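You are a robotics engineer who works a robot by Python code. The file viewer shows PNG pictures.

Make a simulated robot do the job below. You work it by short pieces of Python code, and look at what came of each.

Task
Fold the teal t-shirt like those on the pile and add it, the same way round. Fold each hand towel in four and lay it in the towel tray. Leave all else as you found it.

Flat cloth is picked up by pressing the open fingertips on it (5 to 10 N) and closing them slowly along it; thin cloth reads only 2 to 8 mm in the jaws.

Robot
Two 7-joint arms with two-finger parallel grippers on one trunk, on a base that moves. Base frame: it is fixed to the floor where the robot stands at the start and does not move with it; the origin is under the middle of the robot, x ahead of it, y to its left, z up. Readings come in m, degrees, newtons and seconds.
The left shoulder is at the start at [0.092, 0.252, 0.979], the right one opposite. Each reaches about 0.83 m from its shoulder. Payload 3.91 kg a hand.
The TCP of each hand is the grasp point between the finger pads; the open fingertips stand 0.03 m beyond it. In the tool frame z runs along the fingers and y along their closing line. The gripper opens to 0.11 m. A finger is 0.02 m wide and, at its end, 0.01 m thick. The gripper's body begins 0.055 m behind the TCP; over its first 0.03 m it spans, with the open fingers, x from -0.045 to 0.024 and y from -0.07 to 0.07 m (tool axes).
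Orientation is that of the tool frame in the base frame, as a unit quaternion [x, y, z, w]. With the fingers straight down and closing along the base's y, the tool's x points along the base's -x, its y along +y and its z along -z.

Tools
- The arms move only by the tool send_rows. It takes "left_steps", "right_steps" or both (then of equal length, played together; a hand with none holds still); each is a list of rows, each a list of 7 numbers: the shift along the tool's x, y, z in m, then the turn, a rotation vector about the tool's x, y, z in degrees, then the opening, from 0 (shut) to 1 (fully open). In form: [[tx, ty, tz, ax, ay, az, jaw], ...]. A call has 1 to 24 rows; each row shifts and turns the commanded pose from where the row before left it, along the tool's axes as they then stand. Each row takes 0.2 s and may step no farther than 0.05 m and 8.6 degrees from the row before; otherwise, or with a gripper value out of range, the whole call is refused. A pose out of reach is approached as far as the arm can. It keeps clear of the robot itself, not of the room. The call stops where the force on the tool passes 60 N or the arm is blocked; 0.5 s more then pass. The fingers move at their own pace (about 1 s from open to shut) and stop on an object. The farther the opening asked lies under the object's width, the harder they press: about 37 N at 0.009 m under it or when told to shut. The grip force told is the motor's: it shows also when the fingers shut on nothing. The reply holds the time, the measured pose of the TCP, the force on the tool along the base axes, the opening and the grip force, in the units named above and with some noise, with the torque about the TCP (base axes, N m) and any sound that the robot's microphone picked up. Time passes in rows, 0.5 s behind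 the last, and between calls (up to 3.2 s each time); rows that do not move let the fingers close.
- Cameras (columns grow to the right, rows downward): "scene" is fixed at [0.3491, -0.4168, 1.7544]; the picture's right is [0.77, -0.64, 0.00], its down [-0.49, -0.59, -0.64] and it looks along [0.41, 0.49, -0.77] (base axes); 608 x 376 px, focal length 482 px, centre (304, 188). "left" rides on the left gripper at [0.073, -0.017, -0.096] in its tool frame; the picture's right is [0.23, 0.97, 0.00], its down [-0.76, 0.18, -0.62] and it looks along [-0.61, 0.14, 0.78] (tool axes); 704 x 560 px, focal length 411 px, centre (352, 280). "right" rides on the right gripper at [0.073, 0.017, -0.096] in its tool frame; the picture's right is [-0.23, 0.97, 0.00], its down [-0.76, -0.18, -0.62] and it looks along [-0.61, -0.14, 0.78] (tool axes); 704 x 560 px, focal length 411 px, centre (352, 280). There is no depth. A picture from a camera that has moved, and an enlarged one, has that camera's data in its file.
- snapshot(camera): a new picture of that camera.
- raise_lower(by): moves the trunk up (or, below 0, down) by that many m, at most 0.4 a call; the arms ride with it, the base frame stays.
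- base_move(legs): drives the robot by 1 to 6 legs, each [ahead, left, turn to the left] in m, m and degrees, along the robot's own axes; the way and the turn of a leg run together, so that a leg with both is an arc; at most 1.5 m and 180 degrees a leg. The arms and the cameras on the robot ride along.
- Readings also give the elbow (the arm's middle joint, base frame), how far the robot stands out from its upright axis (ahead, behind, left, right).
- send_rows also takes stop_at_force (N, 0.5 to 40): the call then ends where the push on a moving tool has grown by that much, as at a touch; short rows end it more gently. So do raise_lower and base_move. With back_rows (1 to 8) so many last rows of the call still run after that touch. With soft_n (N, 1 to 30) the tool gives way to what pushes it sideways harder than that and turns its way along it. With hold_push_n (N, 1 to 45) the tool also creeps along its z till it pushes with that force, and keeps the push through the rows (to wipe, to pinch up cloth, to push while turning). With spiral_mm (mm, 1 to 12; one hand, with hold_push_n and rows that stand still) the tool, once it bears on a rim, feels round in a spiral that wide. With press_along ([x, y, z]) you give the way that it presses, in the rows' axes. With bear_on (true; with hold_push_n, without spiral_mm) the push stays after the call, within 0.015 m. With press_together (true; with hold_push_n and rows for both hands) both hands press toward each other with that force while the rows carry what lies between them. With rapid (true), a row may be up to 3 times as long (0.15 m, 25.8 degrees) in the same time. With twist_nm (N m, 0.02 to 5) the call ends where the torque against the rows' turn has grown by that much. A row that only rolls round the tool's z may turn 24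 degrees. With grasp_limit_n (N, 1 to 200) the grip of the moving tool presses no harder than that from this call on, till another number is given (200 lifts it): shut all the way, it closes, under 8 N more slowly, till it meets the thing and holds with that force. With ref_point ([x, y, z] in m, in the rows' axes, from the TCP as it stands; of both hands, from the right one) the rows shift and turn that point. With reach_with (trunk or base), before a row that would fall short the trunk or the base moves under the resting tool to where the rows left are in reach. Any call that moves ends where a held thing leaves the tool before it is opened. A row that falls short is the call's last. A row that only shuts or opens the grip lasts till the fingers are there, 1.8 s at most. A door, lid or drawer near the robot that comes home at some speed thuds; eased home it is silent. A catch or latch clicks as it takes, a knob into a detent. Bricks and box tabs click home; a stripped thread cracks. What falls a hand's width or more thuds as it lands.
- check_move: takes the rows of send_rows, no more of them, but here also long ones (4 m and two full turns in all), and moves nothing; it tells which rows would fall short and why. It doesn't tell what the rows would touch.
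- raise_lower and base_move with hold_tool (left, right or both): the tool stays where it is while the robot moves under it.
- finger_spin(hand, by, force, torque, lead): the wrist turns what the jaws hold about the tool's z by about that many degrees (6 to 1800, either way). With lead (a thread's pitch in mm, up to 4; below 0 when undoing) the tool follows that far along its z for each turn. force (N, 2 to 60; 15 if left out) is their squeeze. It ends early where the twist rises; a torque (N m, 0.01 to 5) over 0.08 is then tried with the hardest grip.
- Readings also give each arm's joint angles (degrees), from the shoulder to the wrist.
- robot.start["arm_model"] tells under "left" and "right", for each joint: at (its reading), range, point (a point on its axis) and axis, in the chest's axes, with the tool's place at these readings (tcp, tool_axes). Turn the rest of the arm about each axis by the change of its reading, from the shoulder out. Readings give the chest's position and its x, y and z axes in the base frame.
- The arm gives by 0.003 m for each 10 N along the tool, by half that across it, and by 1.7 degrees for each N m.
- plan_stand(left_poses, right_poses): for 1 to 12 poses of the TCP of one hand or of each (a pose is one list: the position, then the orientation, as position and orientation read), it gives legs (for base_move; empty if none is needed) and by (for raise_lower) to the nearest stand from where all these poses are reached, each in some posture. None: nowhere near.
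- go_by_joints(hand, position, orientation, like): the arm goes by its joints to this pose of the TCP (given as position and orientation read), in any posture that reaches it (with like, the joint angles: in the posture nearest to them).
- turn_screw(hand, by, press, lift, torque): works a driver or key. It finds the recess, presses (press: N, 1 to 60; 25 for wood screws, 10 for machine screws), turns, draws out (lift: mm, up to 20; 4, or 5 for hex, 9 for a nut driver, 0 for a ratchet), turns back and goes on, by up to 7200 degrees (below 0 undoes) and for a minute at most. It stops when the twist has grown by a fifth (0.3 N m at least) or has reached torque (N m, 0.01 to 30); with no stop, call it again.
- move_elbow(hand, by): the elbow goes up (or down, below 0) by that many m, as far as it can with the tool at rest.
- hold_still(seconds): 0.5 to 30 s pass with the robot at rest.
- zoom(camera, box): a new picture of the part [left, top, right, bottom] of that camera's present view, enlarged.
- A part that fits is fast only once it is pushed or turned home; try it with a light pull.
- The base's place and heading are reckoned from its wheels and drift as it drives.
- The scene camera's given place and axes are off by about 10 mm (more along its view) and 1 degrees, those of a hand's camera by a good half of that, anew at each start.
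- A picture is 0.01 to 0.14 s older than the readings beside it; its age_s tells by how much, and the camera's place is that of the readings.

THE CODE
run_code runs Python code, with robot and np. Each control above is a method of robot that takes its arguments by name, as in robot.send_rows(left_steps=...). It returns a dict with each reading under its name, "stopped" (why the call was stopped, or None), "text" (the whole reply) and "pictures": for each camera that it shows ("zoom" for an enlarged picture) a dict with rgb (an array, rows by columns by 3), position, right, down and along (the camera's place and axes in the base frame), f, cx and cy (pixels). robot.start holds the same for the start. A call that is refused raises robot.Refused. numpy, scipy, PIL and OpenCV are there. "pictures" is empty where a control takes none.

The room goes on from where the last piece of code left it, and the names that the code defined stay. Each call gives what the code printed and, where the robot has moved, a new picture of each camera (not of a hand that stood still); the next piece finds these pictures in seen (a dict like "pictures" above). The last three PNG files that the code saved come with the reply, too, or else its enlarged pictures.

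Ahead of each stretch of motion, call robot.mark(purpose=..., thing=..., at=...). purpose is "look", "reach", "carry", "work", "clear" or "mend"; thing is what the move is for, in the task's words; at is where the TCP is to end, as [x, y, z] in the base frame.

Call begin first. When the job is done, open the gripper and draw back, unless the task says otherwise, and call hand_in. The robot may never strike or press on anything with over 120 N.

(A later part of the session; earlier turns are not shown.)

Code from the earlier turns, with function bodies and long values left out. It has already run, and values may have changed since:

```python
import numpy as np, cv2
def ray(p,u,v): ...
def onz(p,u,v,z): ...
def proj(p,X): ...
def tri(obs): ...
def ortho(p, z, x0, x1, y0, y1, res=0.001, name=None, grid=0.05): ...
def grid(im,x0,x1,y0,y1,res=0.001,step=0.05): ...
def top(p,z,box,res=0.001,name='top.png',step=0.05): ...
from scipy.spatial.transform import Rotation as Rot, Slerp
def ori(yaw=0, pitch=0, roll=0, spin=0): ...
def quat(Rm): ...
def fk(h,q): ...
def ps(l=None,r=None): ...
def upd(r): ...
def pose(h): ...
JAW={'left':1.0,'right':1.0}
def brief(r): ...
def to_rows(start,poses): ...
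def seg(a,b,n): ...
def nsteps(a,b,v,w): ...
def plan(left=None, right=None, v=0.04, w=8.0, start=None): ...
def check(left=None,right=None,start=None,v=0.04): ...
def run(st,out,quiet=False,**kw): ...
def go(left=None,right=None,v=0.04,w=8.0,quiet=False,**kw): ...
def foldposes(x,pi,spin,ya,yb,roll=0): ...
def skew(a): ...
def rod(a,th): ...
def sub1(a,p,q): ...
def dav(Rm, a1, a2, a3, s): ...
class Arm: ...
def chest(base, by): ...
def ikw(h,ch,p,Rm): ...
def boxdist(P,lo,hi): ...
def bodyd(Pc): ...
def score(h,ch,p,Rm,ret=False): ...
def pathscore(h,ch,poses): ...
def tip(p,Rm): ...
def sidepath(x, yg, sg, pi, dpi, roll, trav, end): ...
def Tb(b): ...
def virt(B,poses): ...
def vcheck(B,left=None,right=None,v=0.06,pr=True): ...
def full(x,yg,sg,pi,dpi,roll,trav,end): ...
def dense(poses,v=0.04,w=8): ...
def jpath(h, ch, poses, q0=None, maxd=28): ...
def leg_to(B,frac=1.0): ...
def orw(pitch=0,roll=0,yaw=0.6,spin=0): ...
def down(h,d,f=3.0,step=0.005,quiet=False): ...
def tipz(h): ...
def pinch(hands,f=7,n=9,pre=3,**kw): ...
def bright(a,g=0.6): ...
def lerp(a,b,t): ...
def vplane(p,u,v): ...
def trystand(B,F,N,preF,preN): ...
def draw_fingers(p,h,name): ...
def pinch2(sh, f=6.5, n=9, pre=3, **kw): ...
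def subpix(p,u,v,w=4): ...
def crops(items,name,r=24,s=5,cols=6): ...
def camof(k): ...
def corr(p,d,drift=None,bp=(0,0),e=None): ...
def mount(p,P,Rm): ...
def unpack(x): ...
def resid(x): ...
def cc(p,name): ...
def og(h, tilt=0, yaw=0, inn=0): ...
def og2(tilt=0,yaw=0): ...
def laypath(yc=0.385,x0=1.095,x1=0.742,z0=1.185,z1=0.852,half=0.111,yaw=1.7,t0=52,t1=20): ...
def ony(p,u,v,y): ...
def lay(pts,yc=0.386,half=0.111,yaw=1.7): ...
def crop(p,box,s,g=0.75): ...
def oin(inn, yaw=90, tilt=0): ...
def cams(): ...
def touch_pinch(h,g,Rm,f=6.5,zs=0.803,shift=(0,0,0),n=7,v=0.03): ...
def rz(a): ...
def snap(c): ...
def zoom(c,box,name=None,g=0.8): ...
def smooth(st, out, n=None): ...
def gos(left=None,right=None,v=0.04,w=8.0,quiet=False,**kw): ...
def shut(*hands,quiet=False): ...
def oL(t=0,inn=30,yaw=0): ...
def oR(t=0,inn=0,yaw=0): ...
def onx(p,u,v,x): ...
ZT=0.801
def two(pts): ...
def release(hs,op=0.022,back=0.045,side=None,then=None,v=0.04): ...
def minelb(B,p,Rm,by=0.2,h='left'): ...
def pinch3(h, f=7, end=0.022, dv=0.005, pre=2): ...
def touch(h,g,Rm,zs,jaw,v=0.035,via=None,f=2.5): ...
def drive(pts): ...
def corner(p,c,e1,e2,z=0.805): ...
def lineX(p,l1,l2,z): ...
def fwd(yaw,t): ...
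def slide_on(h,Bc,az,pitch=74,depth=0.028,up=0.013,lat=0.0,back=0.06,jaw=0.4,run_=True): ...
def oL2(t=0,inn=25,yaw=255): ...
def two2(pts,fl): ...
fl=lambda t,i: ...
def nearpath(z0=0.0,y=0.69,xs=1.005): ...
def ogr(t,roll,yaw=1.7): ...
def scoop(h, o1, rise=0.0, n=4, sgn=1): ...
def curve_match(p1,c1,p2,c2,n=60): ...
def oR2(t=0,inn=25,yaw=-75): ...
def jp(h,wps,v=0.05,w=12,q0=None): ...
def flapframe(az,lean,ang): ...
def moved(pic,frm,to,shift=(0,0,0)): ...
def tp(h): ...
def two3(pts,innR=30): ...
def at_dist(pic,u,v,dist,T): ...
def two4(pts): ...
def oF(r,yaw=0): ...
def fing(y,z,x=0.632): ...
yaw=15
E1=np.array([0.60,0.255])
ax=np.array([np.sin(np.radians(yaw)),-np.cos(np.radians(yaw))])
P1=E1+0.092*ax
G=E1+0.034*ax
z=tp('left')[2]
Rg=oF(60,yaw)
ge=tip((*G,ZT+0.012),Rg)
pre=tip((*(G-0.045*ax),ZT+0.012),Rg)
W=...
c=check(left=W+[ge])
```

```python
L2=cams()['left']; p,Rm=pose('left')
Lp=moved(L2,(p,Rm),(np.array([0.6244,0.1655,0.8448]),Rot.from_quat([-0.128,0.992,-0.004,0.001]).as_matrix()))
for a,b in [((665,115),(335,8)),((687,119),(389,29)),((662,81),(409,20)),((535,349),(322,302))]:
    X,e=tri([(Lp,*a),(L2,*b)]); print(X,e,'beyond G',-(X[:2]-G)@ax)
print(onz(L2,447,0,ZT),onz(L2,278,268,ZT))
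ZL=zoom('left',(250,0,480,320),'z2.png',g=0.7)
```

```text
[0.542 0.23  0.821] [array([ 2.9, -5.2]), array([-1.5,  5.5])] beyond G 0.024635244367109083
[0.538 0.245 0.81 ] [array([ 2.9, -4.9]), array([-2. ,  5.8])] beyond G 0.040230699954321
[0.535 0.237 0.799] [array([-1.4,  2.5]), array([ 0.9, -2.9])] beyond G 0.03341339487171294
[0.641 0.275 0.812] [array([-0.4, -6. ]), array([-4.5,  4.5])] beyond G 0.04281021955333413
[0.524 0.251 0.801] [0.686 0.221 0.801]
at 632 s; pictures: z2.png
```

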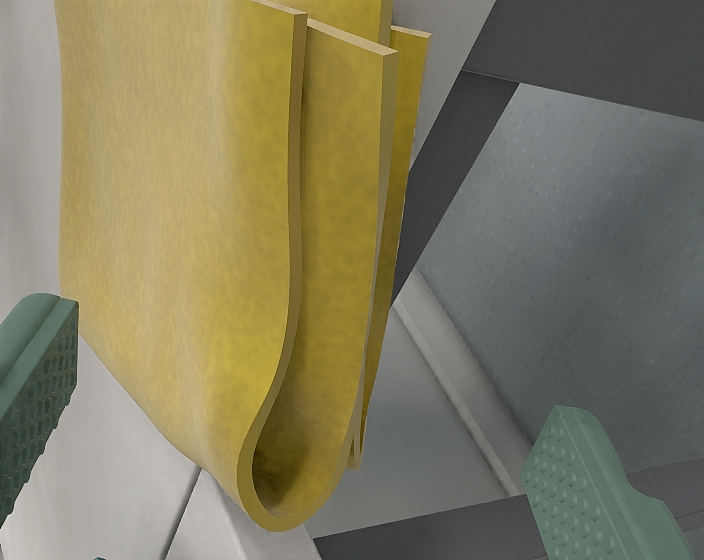

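```python
c=check(left=[ge])
if 'every row' in c['text']:
    r=go(left=[ge+(0.7,)],v=0.01,quiet=True)
    r=upd(robot.send_rows(left_steps=[[0,0,0,0,0,0,j] for j in (0.55,0.42,0.3,0.2,0,0)])); JAW['left']=0.0; brief(r)
```

```text
every row is in reach
t=641.1 stopped=None base=[0.196, -0.0531, 0.1]
 left: p=[0.6024, 0.2468, 0.8294] q=[-0.114, 0.858, -0.497, 0.067] F=[-0.1, -0.7, 1.6] open=0.0092 grip=36.9 j=[15.5, 39.9, 3.5, 101.7, -82.3, 75.0, -166.0] elb=[0.2501, 0.4121, 0.9229]
 right: p=[0.6579, -0.3856, 1.0296] q=[-0.571, 0.817, 0.049, 0.071] F=[-0.2, 0.2, 0.4] open=0.048 grip=0.1 j=[133.2, 67.2, -108.9, 111.3, 102.2, -78.8, -27.8] elb=[0.3999, -0.6018, 1.225]
at 641 s; pictures: scene, left
```

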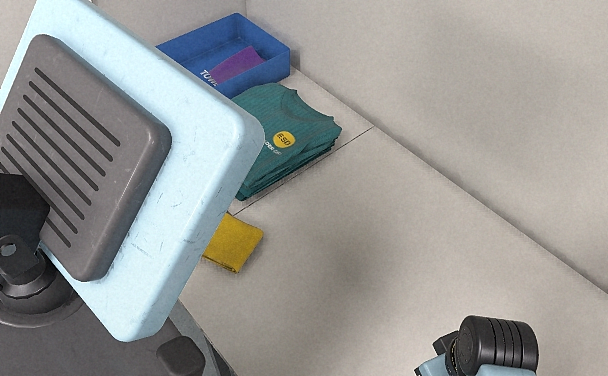

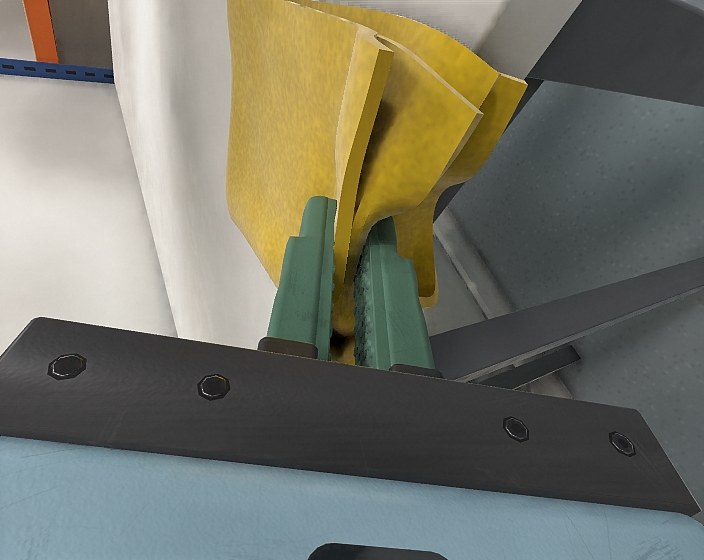

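```python
ZL=zoom('left',(300,130,480,370),'z2.png',g=0.55)
```

```text
at 641 s; pictures: z2.png
```

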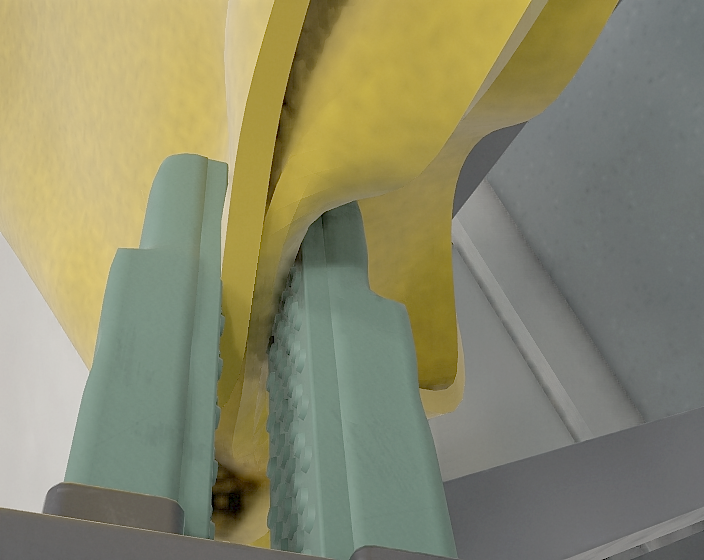

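```python
robot.mark(purpose='carry',thing='folded yellow hand towel',at=[0.81,0.71,0.86])
W=[tip((*(G+0.008*ax),ZT+0.05),oF(52,yaw))]
r=gos(left=W,v=0.015,w=4)
ZL=zoom('left',(280,100,520,400),'z2.png',g=0.55)
```

```text
t=642.4 stopped=None base=[0.196, -0.053, 0.1]
 left: p=[0.6049, 0.2372, 0.8685] q=[-0.119, 0.892, -0.432, 0.056] F=[-0.3, -0.5, -0.2] open=0.0092 grip=37.1 j=[18.5, 45.5, 1.2, 111.0, -88.3, 75.4, -151.9] elb=[0.2651, 0.435, 0.9451]
 right: p=[0.658, -0.3856, 1.0296] q=[-0.571, 0.817, 0.049, 0.071] F=[-0.2, 0.3, 0.6] open=0.048 grip=0.2 j=[133.2, 67.2, -108.9, 111.3, 102.2, -78.8, -27.8] elb=[0.3999, -0.6018, 1.225]
at 643 s; pictures: scene, left, z2.png
```

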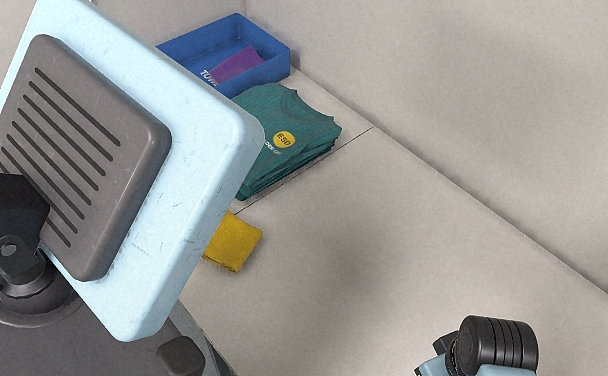

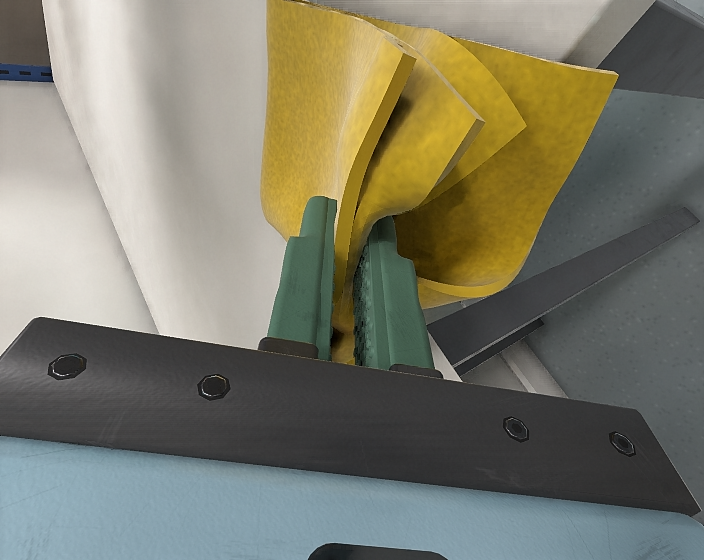

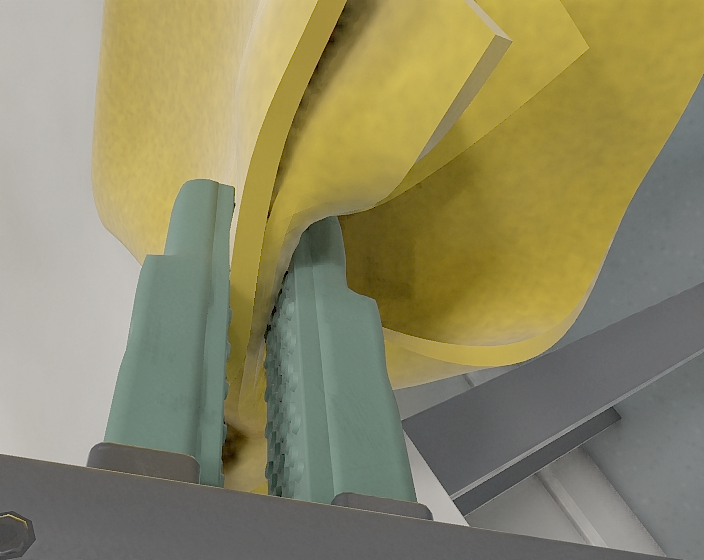

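```python
L3=cams()['left']
for uv in [(617,72),(580,155),(540,225),(505,290)]:
    for z in (0.80,0.79): print(uv,z,onz(L3,*uv,z))
print(tri([(L3,617,72),(L2,409,20)]),tri([(L3,617,72),(Lp,662,81)]))
print('table edge',onz(L3,563,60,ZT),onz(L3,627,0,ZT),onz(L3,463,380,ZT),onz(L3,430,330,ZT))
print(tri([(L3,600,66),(L2,429,42)]))
```

```text
(617, 72) 0.8 [0.533 0.237 0.8  ]
(617, 72) 0.79 [0.534 0.234 0.79 ]
(580, 155) 0.8 [0.555 0.247 0.8  ]
(580, 155) 0.79 [0.558 0.244 0.79 ]
(540, 225) 0.8 [0.581 0.254 0.8  ]
(540, 225) 0.79 [0.585 0.252 0.79 ]
(505, 290) 0.8 [0.609 0.263 0.8  ]
(505, 290) 0.79 [0.616 0.262 0.79 ]
(array([0.534, 0.237, 0.799]), [array([-2.7,  5.1]), array([ 1.4, -5.1])]) (array([0.534, 0.237, 0.798]), [array([-1.3,  2.2]), array([ 1.2, -1.9])])
table edge [0.539 0.222 0.801] [0.519 0.226 0.801] [0.658 0.282 0.801] [0.656 0.254 0.801]
(array([0.542, 0.225, 0.776]), [array([-5.5, 12.6]), array([  3. , -12.5])])
at 643 s; pictures: none, as the robot has not moved
```

```python
ax3=np.array([ax[0],ax[1],0]); G3=np.array([G[0],G[1],ZT])
def lowtip(out,z,op,Rm):
    # pose that puts the lower finger's pad edge 'out' beyond the table edge at height z
    up=Rm[:,1]*np.sign(Rm[2,1]); return tip(G3-out*ax3+[0,0,z]+up*op/2,Rm)+(op/0.11,)
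Rg=oF(60,yaw); Rs=oF(57,yaw)
a0=lowtip(0.001,0.013,0.009,Rs)
W=[a0[:2]+(0.0,),lowtip(0.001,0.013,0.026,Rs),lowtip(0.001,0.013,0.026,Rs),lowtip(0.001,0.013,0.026,Rs),lowtip(0.05,0.016,0.03,Rs),lowtip(0.062,-0.01,0.07,Rg),lowtip(0.05,-0.045,0.11,Rg)]
c=check(left=W+[lowtip(0.005,-0.045,0.11,Rg)])
if 'every row' in c['text']:
    robot.mark(purpose='mend',thing='folded yellow hand towel: grip all four layers',at=[float(x) for x in ge[0]])
    r=go(left=W,v=[0.012,0.01,0.01,0.01,0.012,0.012,0.012],w=3)
    ZL=zoom('left',(230,0,520,340),'z2.png',g=0.6)
```

```text
every row is in reach
t=646.2 stopped=None base=[0.196, -0.0531, 0.1]
 left: p=[0.596, 0.2689, 0.8188] q=[-0.111, 0.859, -0.496, 0.066] F=[-0.3, -0.4, 0.0] open=0.11 grip=0.3 j=[14.2, 41.5, 4.5, 98.5, -79.8, 75.7, -170.3] elb=[0.2448, 0.4201, 0.93]
 right: p=[0.658, -0.3855, 1.0297] q=[-0.571, 0.817, 0.049, 0.071] F=[-0.1, 0.3, 0.2] open=0.048 grip=0.0 j=[133.2, 67.2, -108.9, 111.3, 102.2, -78.8, -27.8] elb=[0.3999, -0.6018, 1.225]
at 646 s; pictures: scene, left, z2.png
```

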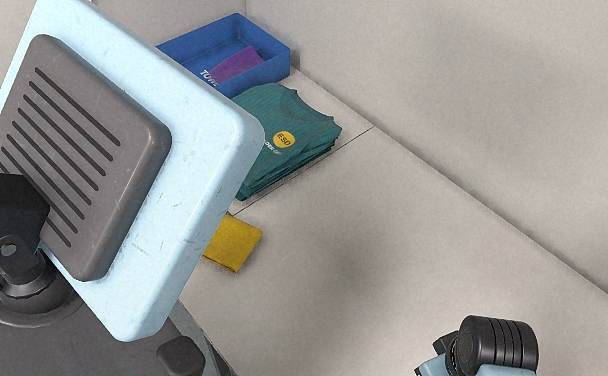

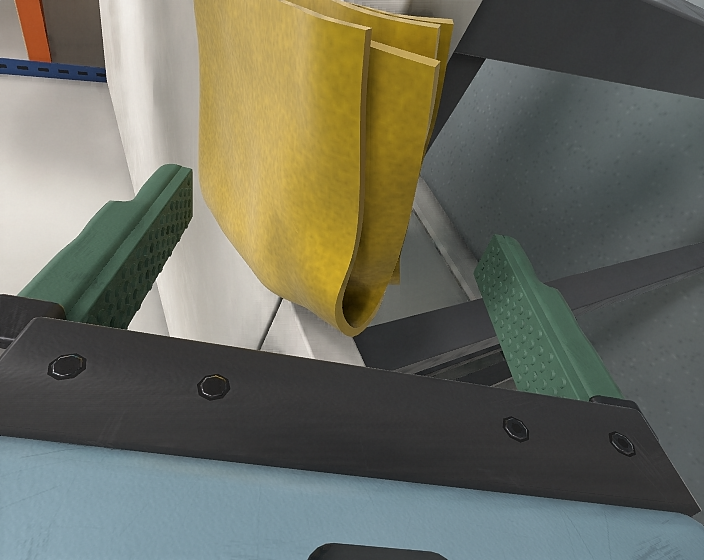

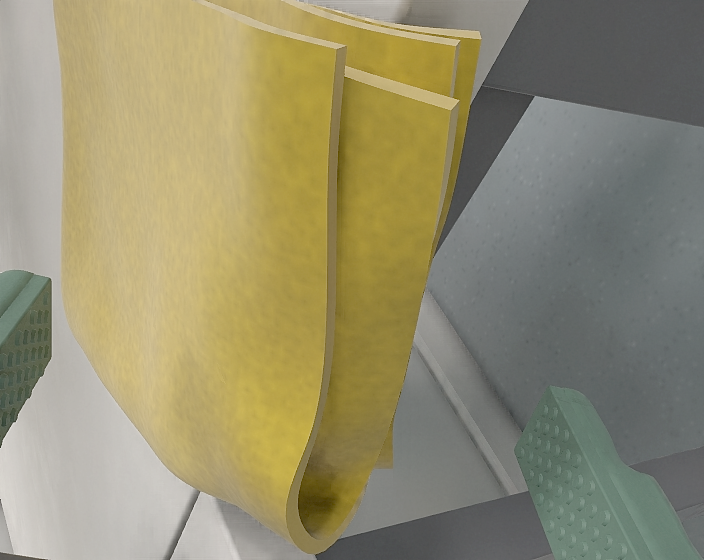

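```python
W=[lowtip(0.006,-0.045,0.11,Rg),lowtip(0.006,-0.028,0.085,Rg),lowtip(0.008,-0.014,0.06,Rg),lowtip(0.009,-0.004,0.04,Rg),lowtip(0.007,0.003,0.024,Rg),lowtip(0.005,0.005,0.013,Rg)]
c=check(left=W)
if 'every row' in c['text']:
    r=go(left=W[:1],v=0.01,stop_at_force=6,quiet=True); print(r['stopped'])
    if not r['stopped']:
        r=go(left=W[1:],v=0.003,quiet=True); shut('left')
        ZL=zoom('left',(280,100,520,400),'z2.png',g=0.55)
```

```text
every row is in reach
None
t=651.9 stopped=None base=[0.196, -0.053, 0.1]
 left: p=[0.6011, 0.2489, 0.8269] q=[-0.117, 0.856, -0.5, 0.063] F=[0.1, -0.8, 2.0] open=0.0108 grip=37.4 j=[15.3, 40.2, 3.2, 101.0, -81.5, 74.8, -166.4] elb=[0.2501, 0.414, 0.9238]
 right: p=[0.6579, -0.3856, 1.0296] q=[-0.571, 0.817, 0.049, 0.071] F=[-0.3, 0.3, 0.5] open=0.048 grip=0.1 j=[133.2, 67.2, -108.9, 111.3, 102.1, -78.8, -27.8] elb=[0.3999, -0.6018, 1.225]
at 652 s; pictures: scene, left, z2.png
```

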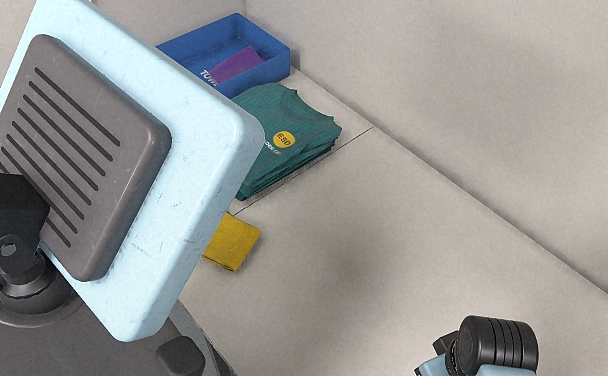

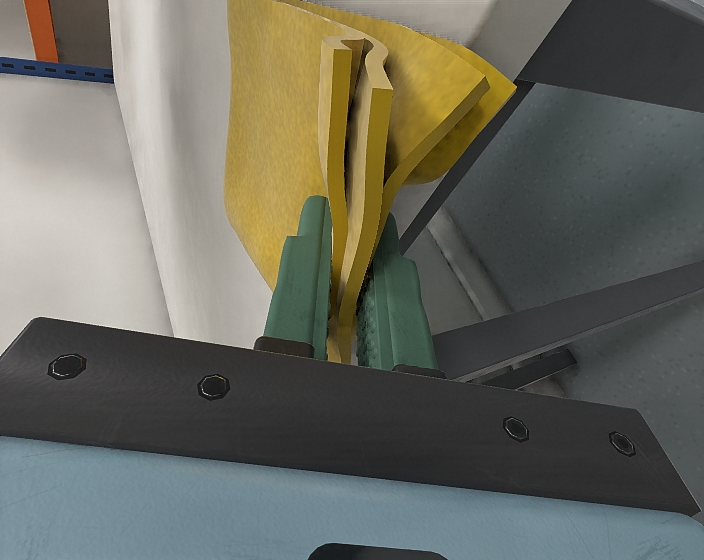

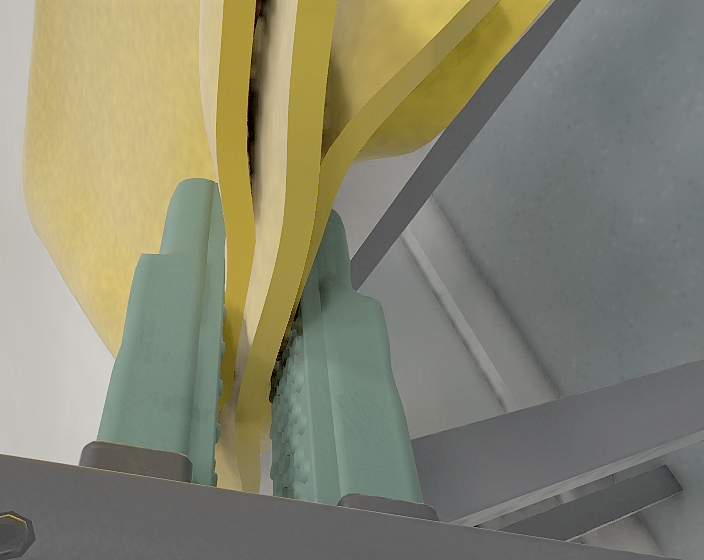

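```python
W=[tip(G3+0.015*ax3+[0,0,0.06],oF(50,yaw)),tip(G3+0.06*ax3+[0,0,0.125],oF(24,yaw)),tip(G3+0.09*ax3+[0,0,0.18],oF(3,yaw+8)),tip((0.70,0.135,1.05),ori(60)),tip((0.775,0.15,1.08),og2(8,1.7))]
c=check(left=W)
if 'every row' in c['text']:
    robot.mark(purpose='carry',thing='folded yellow hand towel',at=[0.81,0.71,0.86])
    r=gos(left=W,v=0.028,w=5.5)
    Z1=zoom('scene',(220,110,360,250),'z1.png',g=0.7)
```

```text
every row is in reach
t=660.3 stopped=None base=[0.196, -0.0531, 0.1]
 left: p=[0.7693, 0.1469, 1.1098] q=[0.714, -0.696, 0.047, -0.054] F=[-0.5, -0.3, -0.4] open=0.0106 grip=37.1 j=[119.1, 34.7, -79.7, 86.3, -92.2, 99.9, -37.3] elb=[0.539, 0.3632, 1.2191]
 right: p=[0.6579, -0.3855, 1.0297] q=[-0.571, 0.817, 0.049, 0.071] F=[-0.1, 0.2, 0.5] open=0.048 grip=0.0 j=[133.2, 67.2, -108.9, 111.3, 102.2, -78.8, -27.8] elb=[0.4, -0.6022, 1.2251]
at 660 s; pictures: scene, left, z1.png
```

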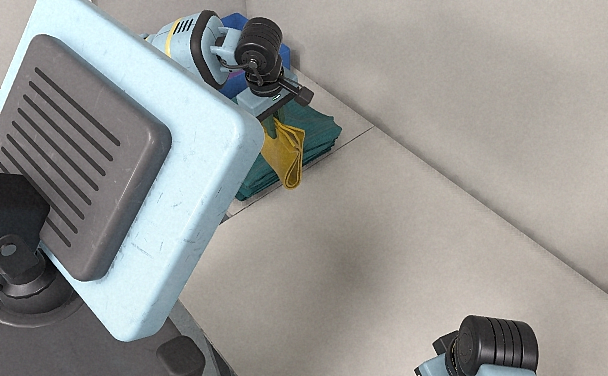

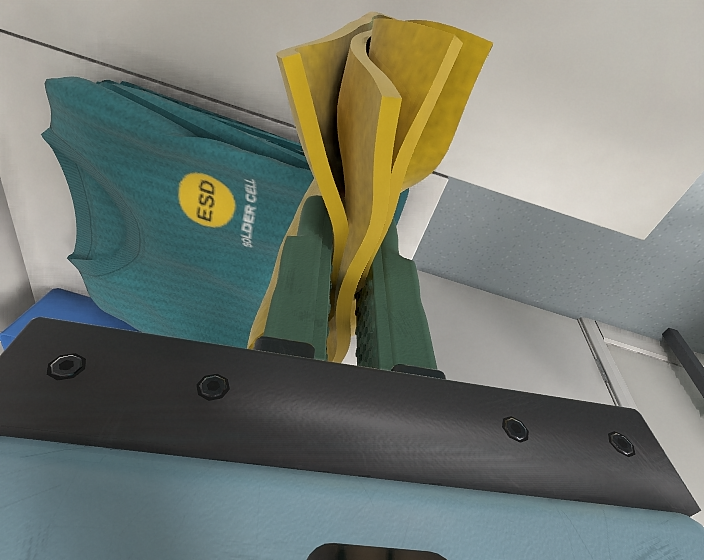

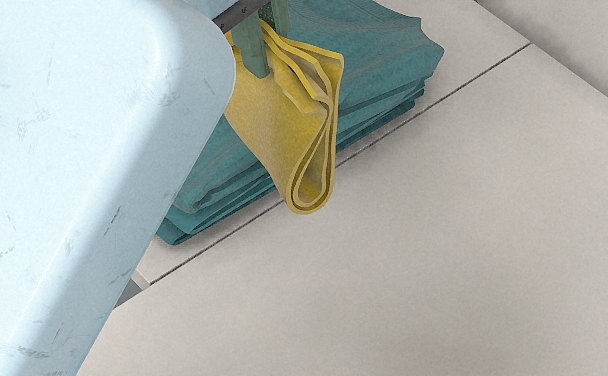

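```python
r=drive([(0.205,0.275,0)])
if not r['stopped']:
    P=[((0.84,0.62,1.07),14),((0.895,0.70,1.03),22),((0.905,0.70,0.962),24)]
    P2=[((0.895,0.70,0.938),24),((0.86,0.699,0.91),20),((0.825,0.698,0.872),14),((0.803,0.698,0.836),8)]
    W=[tip(p_,og2(t,1.7)) for p_,t in P]; W2=[tip(p_,og2(t,1.7)) for p_,t in P2]
    c=check(left=W+W2)
    if 'every row' in c['text']:
        r=gos(left=W,v=0.028,w=5)
        Z1=zoom('scene',(120,0,300,135),'z1.png',g=0.7)
```

```text
t=664.3 stopped=None base=[0.2052, 0.2723, -0.4]
 left: p=[0.7805, 0.4686, 1.1093] q=[0.711, -0.7, 0.048, -0.054] F=[-0.3, -0.3, -0.5] open=0.0106 grip=37.2 j=[119.0, 34.7, -79.7, 86.4, -92.3, 99.8, -37.3] elb=[0.551, 0.6871, 1.2178]
 right: p=[0.6639, -0.0624, 1.0296] q=[-0.567, 0.819, 0.048, 0.071] F=[-0.2, 0.2, 0.5] open=0.048 grip=0.1 j=[133.2, 67.2, -108.9, 111.3, 102.2, -78.8, -27.8] elb=[0.404, -0.2769, 1.2251]
every row is in reach
t=668.9 stopped=None base=[0.2052, 0.2724, -0.4]
 left: p=[0.892, 0.6992, 0.9891] q=[0.702, -0.681, 0.144, -0.151] F=[-0.1, -0.7, -0.4] open=0.0106 grip=37.2 j=[104.8, 47.3, -78.8, 62.3, -104.5, 69.6, -72.3] elb=[0.51, 0.746, 1.1521]
 right: p=[0.6637, -0.0626, 1.0296] q=[-0.567, 0.819, 0.048, 0.071] F=[-0.3, 0.1, 0.5] open=0.048 grip=0.0 j=[133.2, 67.2, -108.9, 111.3, 102.2, -78.8, -27.8] elb=[0.404, -0.2769, 1.2251]
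at 669 s; pictures: scene, right, left, z1.png
```

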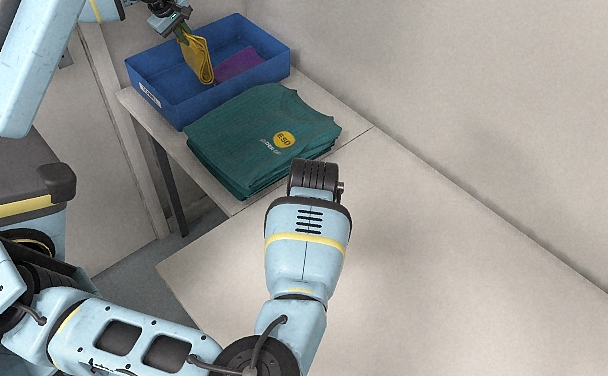

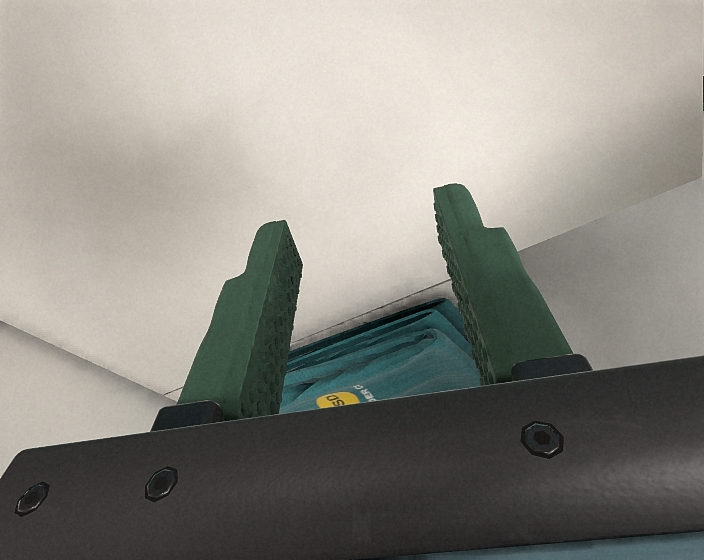

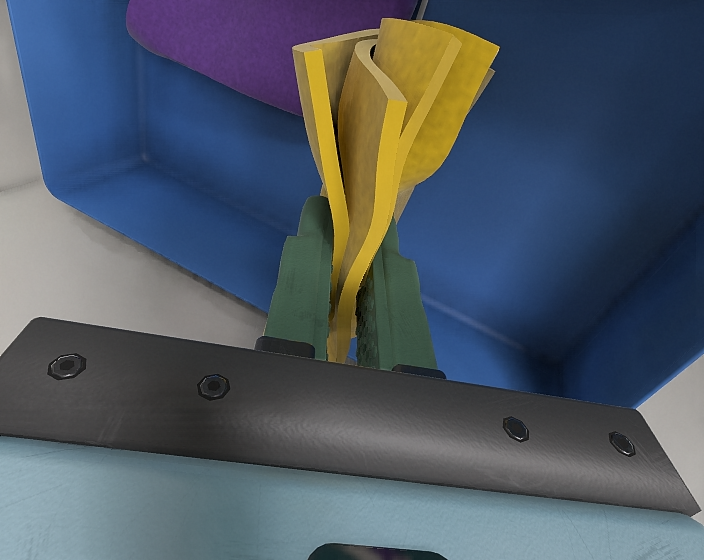

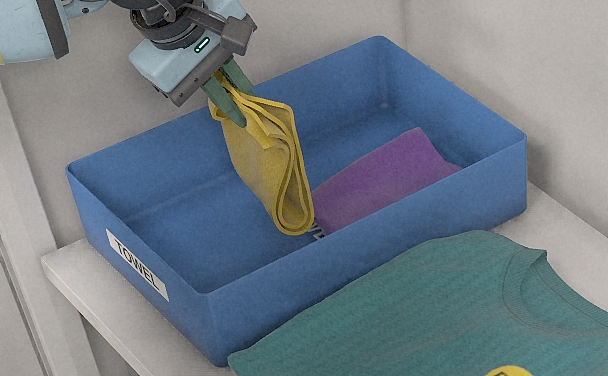

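```python
robot.mark(purpose='carry',thing='folded yellow hand towel',at=[float(x) for x in W2[-1][0]])
r=upd(robot.move_elbow(hand='left',by=0.08)); brief(r)
print([onx(Z1,293,235,x) for x in (0.90,0.92,0.94)])
```

```text
t=671.0 stopped=None base=[0.2052, 0.2724, -0.4]
 left: p=[0.8923, 0.6992, 0.9895] q=[0.702, -0.681, 0.147, -0.149] F=[-0.4, -0.4, -0.3] open=0.0106 grip=37.1 j=[129.3, 43.3, -127.3, 62.2, -73.4, 50.8, -73.0] elb=[0.517, 0.7331, 1.236]
 right: p=[0.6637, -0.0626, 1.0297] q=[-0.567, 0.819, 0.048, 0.071] F=[-0.2, 0.1, 0.7] open=0.048 grip=0.1 j=[133.4, 67.2, -108.8, 111.3, 102.2, -78.9, -27.8] elb=[0.404, -0.2769, 1.2251]
[array([0.9  , 0.696, 0.815]), array([0.92 , 0.737, 0.781]), array([0.94 , 0.778, 0.746])]
at 671 s; pictures: scene
```

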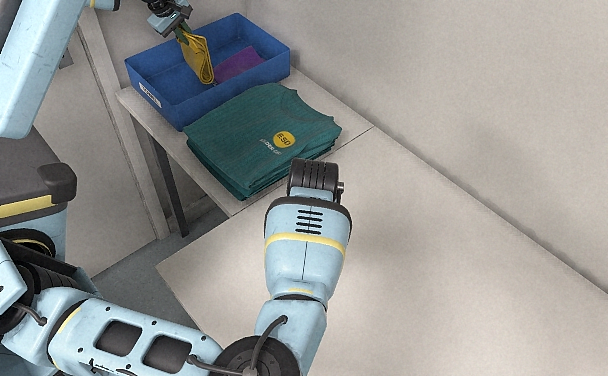

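```python
print(proj(Z1,tp('left')))
P2=[((0.91,0.70,0.945),26),((0.895,0.70,0.932),26),((0.862,0.699,0.906),22),((0.828,0.698,0.87),15),((0.806,0.698,0.836),8)]
W2=[tip(p_,og2(t,1.7)) for p_,t in P2]
c=check(left=W2)
if 'every row' in c['text']:
    r=gos(left=W2,v=0.016,w=4)
    Z1=zoom('scene',(120,20,270,135),'z1.png',g=0.7)
```

```text
[275.089 116.671]
every row is in reach
t=675.6 stopped=None base=[0.2052, 0.2724, -0.4]
 left: p=[0.802, 0.6985, 0.8658] q=[0.716, -0.695, 0.05, -0.051] F=[-0.3, -0.4, 0.3] open=0.0106 grip=37.2 j=[117.3, 49.1, -122.9, 71.0, -79.7, 56.2, -68.4] elb=[0.5021, 0.7569, 1.1831]
 right: p=[0.6637, -0.0627, 1.0295] q=[-0.567, 0.819, 0.048, 0.071] F=[-0.3, 0.1, 0.6] open=0.048 grip=0.1 j=[133.3, 67.2, -108.9, 111.3, 102.2, -78.8, -27.8] elb=[0.404, -0.2769, 1.2251]
at 676 s; pictures: scene, left, z1.png
```

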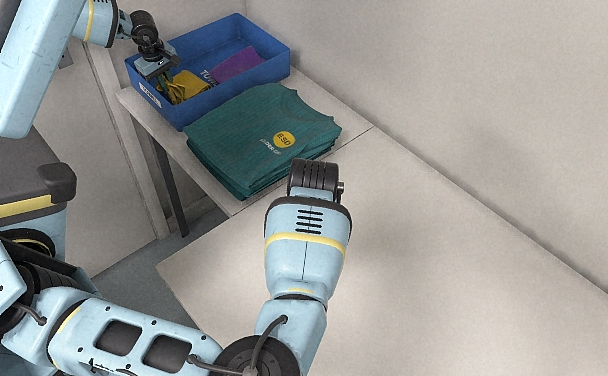

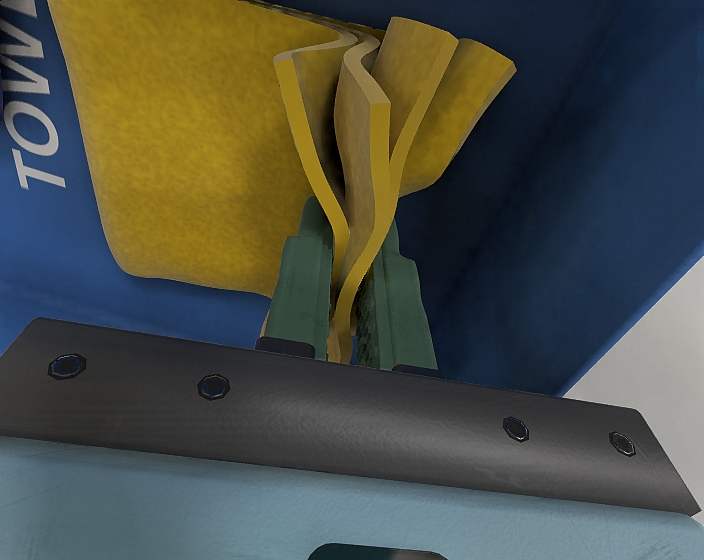

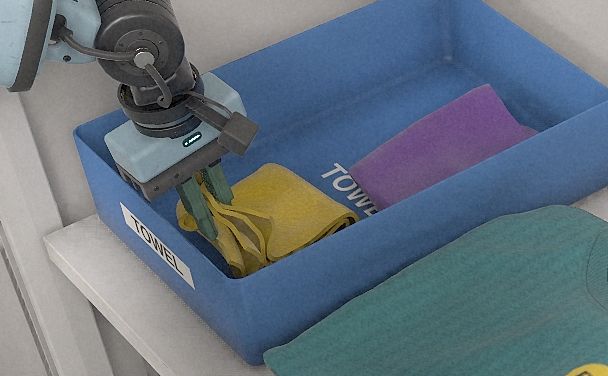

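```python
L1=cams()['left']
for uv,z in [((60,30),0.82),((110,255),0.82),((130,275),0.818),((265,294),0.818),((500,195),0.806),((570,90),0.806),((704,255),0.895),((560,398),0.895),((0,115),0.82),((515,68),0.835),((280,55),0.86)]: print(uv,onz(L1,*uv,z))
```

```text
(60, 30) [0.921 0.668 0.82 ]
(110, 255) [0.912 0.763 0.82 ]
(130, 275) [0.904 0.774 0.818]
(265, 294) [0.835 0.76  0.818]
(500, 195) [0.749 0.681 0.806]
(570, 90) [0.745 0.638 0.806]
(704, 255) [0.739 0.648 0.895]
(560, 398) [0.74  0.696 0.895]
(0, 115) [0.952 0.707 0.82 ]
(515, 68) [0.774 0.634 0.835]
(280, 55) [0.834 0.645 0.86 ]
at 676 s; pictures: none, as the robot has not moved
```

```python
Rm=og2(8,1.7); j=0.038/0.11
W=[tip((0.82,0.698,0.832),Rm)+(0.0,)]
W2=[tip((0.818,0.698,0.833),Rm)+(j,)]*3+[tip((0.806,0.698,0.85),Rm)+(j,),tip((0.795,0.698,0.885),Rm)+(j,),tip((0.81,0.69,0.93),Rm)+(j,),tip((0.86,0.67,0.99),og2(12,1.7))+(0.5,)]
c=check(left=W+W2)
if 'every row' in c['text']:
    r=go(left=W,v=0.006,quiet=True)
    robot.mark(purpose='clear',thing='yellow hand towel',at=[float(x) for x in W2[-1][0]])
    r=go(left=W2,v=[0.02,0.02,0.02,0.008,0.012,0.02,0.028])
    Z1=zoom('scene',(120,10,300,135),'z1.png',g=0.7)
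```

```text
every row is in reach
t=680.4 stopped=None base=[0.2052, 0.2724, -0.4]
 left: p=[0.8541, 0.6691, 1.0201] q=[0.714, -0.693, 0.071, -0.073] F=[-0.3, -0.2, -0.1] open=0.0548 grip=0.0 j=[129.3, 43.6, -117.4, 64.8, -76.2, 70.6, -69.9] elb=[0.5161, 0.7321, 1.2421]
 right: p=[0.6637, -0.0627, 1.0294] q=[-0.567, 0.819, 0.048, 0.071] F=[-0.1, 0.1, 0.5] open=0.048 grip=0.0 j=[133.2, 67.2, -108.9, 111.2, 102.1, -78.7, -27.8] elb=[0.4037, -0.277, 1.2259]
at 680 s; pictures: scene, left, z1.png
```

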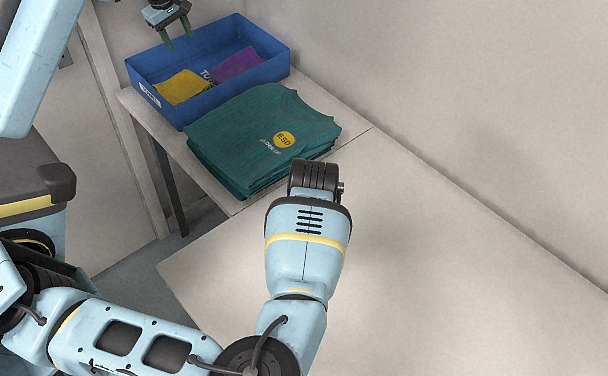

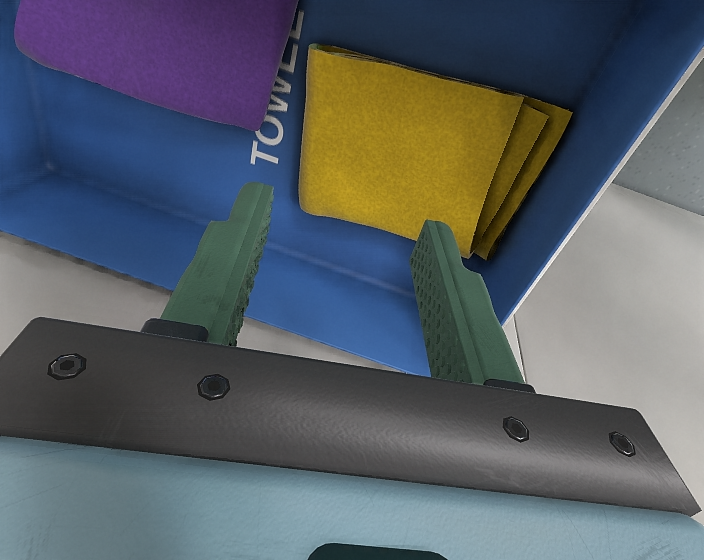

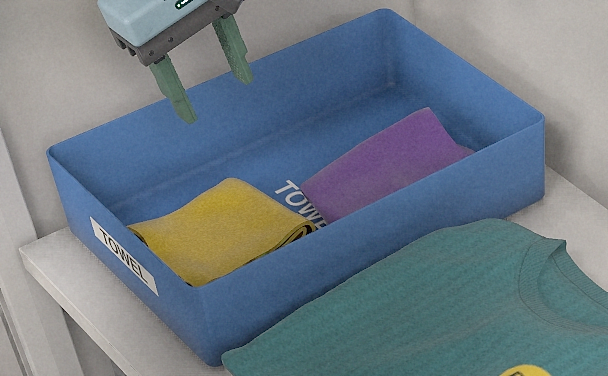

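```python
L1=cams()['left']
for uv,z in [((524,96),0.822),((548,114),0.818),((573,111),0.81),((310,45),0.82),((301,208),0.82),((469,258),0.822),((487,260),0.812)]: print(uv,onz(L1,*uv,z))
ZL=zoom('left',(280,20,600,280),'z2.png',g=0.6); ZP=zoom('left',(0,0,320,200),'z3.png',g=0.6); Z1=zoom('scene',(200,35,280,95),'z1.png',g=0.6)
```

```text
(524, 96) [0.785 0.633 0.822]
(548, 114) [0.764 0.639 0.818]
(573, 111) [0.747 0.634 0.81 ]
(310, 45) [0.929 0.646 0.82 ]
(301, 208) [0.912 0.767 0.82 ]
(469, 258) [0.765 0.759 0.822]
(487, 260) [0.747 0.761 0.812]
at 680 s; pictures: z2.png, z3.png, z1.png
```

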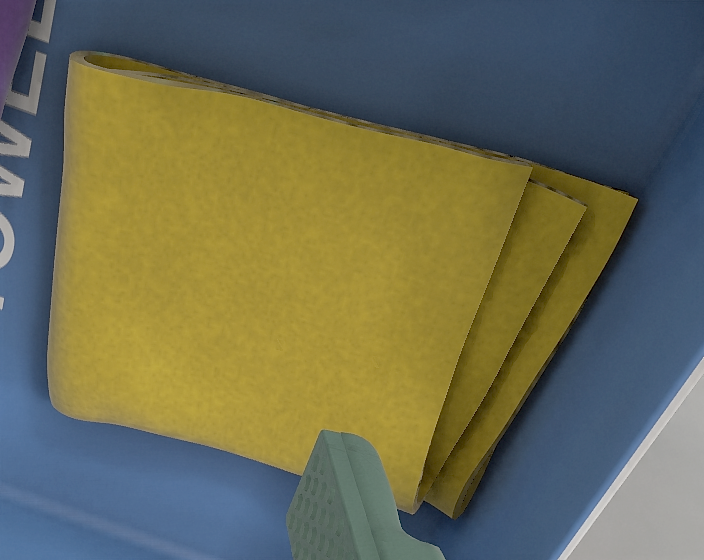

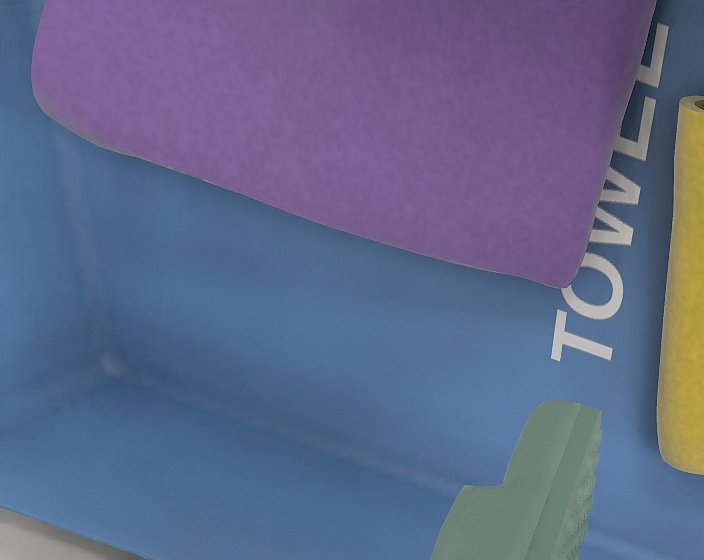

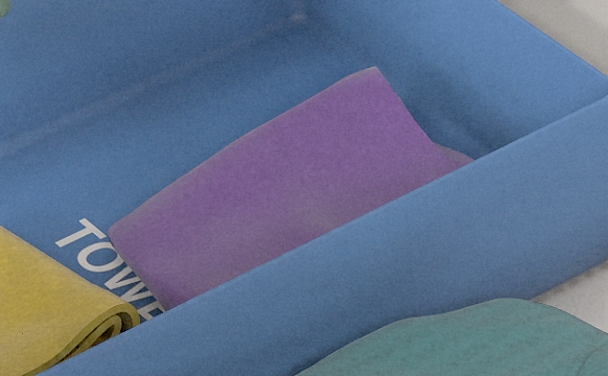

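```python
W=[tip((0.99,0.625,0.945),ogr(42,-5))+(0.9,)]
c=check(left=W)
if 'every row' in c['text']:
    robot.mark(purpose='look',thing='purple hand towel in the tray',at=[float(x) for x in W[-1][0]])
    r=gos(left=W,v=0.03,w=5.5)
```

```text
every row is in reach
t=682.6 stopped=None base=[0.2052, 0.2724, -0.4]
 left: p=[0.9704, 0.6275, 0.9678] q=[0.68, -0.639, 0.278, -0.228] F=[-0.4, -0.3, -0.1] open=0.0977 grip=0.0 j=[116.8, 35.5, -116.2, 54.9, -88.6, 32.7, -59.8] elb=[0.5499, 0.6931, 1.1891]
 right: p=[0.6637, -0.0625, 1.0297] q=[-0.567, 0.819, 0.048, 0.071] F=[-0.3, 0.1, 0.6] open=0.048 grip=0.1 j=[133.2, 67.2, -108.9, 111.3, 102.1, -78.8, -27.8] elb=[0.4037, -0.277, 1.2259]
at 683 s; pictures: scene, left
```

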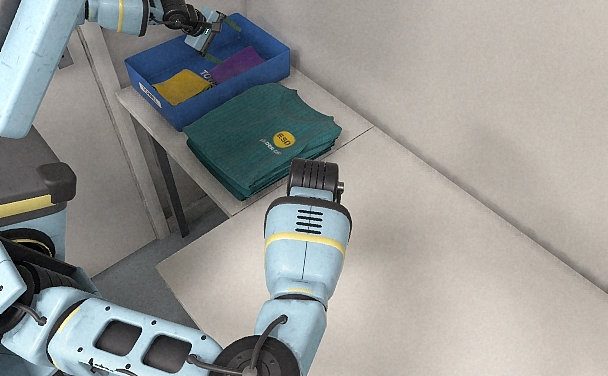

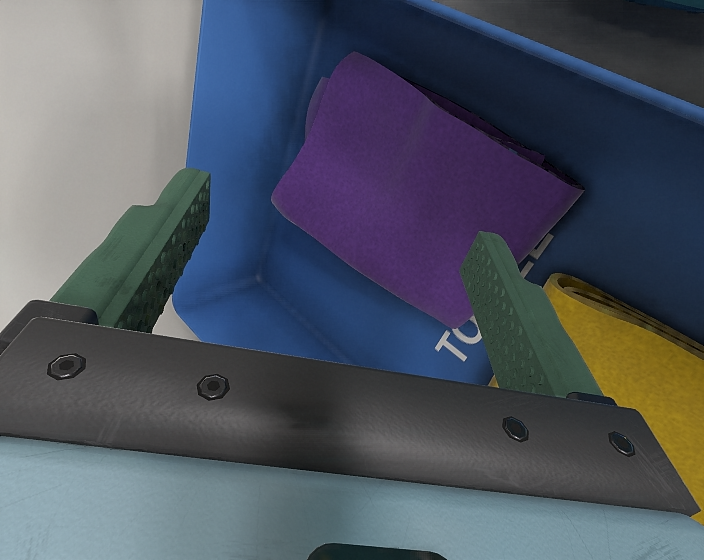

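```python
L1=cams()['left']
ZP=zoom('left',(255,30,600,340),'z2.png',g=0.45); ZQ=zoom('left',(390,70,600,220),'z3.png',g=0.4)
for uv,z in [((355,52),0.825),((272,200),0.828),((456,329),0.822),((584,190),0.82),((322,78),0.812),((305,135),0.812),((543,157),0.812),((480,116),0.81),((415,85),0.81)]: print(uv,onz(L1,*uv,z))
```

```text
(355, 52) [1.106 0.589 0.825]
(272, 200) [1.146 0.72  0.828]
(456, 329) [0.958 0.715 0.822]
(584, 190) [0.941 0.601 0.82 ]
(322, 78) [1.14  0.616 0.812]
(305, 135) [1.142 0.661 0.812]
(543, 157) [0.97  0.597 0.812]
(480, 116) [1.014 0.592 0.81 ]
(415, 85) [1.064 0.593 0.81 ]
at 683 s; pictures: z2.png, z3.png
```

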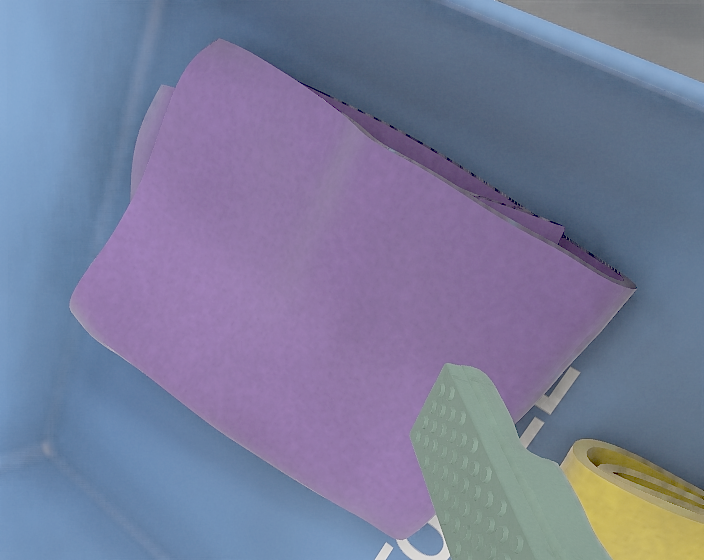

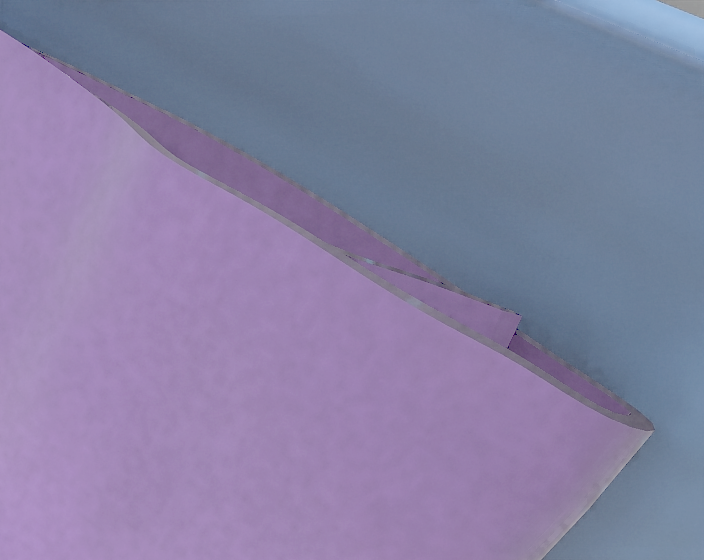

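```python
B7=(0.245,0.33,0)
pre=tip((0.947,0.625,0.875),og2(10,1.7)); low=tip((0.947,0.62,0.812),og2(10,1.7))
print(vcheck(B7,left=[pre,low]),minelb(B7,*pre),minelb(B7,*low))
```

```text
(0.245, 0.33, 0) 4 every row is in reach
every row is in reach (np.float64(0.52), np.float64(0.69), np.float64(1.13)) None
at 683 s; pictures: scene
```

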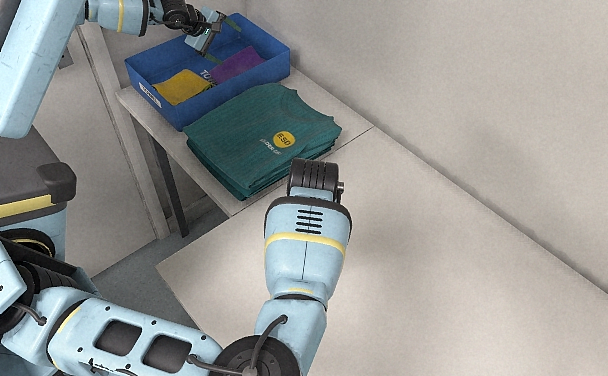

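```python
robot.mark(purpose='mend',thing='purple hand towel: take it out to refold',at=[0.942,0.626,0.842])
r=drive([B7])
pre=tip((0.947,0.628,0.885),og2(10,1.7))
c=check(left=[pre])
if 'every row' in c['text'] and not r['stopped']:
    r=gos(left=[pre+(0.042/0.11,)],v=0.03,w=5.5)
```

```text
t=684.3 stopped=None base=[0.25, 0.3271, -0.2]
 left: p=[1.0075, 0.6894, 0.9677] q=[0.682, -0.636, 0.277, -0.231] F=[-0.4, -0.4, 0.2] open=0.0977 grip=0.0 j=[116.8, 35.4, -116.3, 54.9, -89.0, 32.6, -59.4] elb=[0.587, 0.7519, 1.189]
 right: p=[0.7057, -0.0026, 1.0297] q=[-0.57, 0.817, 0.049, 0.071] F=[-0.4, 0.1, 0.7] open=0.048 grip=0.1 j=[133.2, 67.2, -108.9, 111.3, 102.1, -78.8, -27.8] elb=[0.4479, -0.2189, 1.2261]
every row is in reach
t=686.6 stopped=None base=[0.2501, 0.3272, -0.2]
 left: p=[0.9417, 0.6277, 0.9141] q=[0.714, -0.694, 0.062, -0.064] F=[-0.3, -0.3, -0.1] open=0.0414 grip=0.0 j=[113.8, 24.1, -114.6, 45.0, -75.4, 64.7, -69.0] elb=[0.6152, 0.692, 1.175]
 right: p=[0.706, -0.0022, 1.0297] q=[-0.57, 0.817, 0.049, 0.071] F=[-0.2, 0.2, 0.7] open=0.048 grip=0.0 j=[133.2, 67.2, -108.9, 111.3, 102.1, -78.8, -27.8] elb=[0.4479, -0.2189, 1.2261]
at 687 s; pictures: scene, right, left
```

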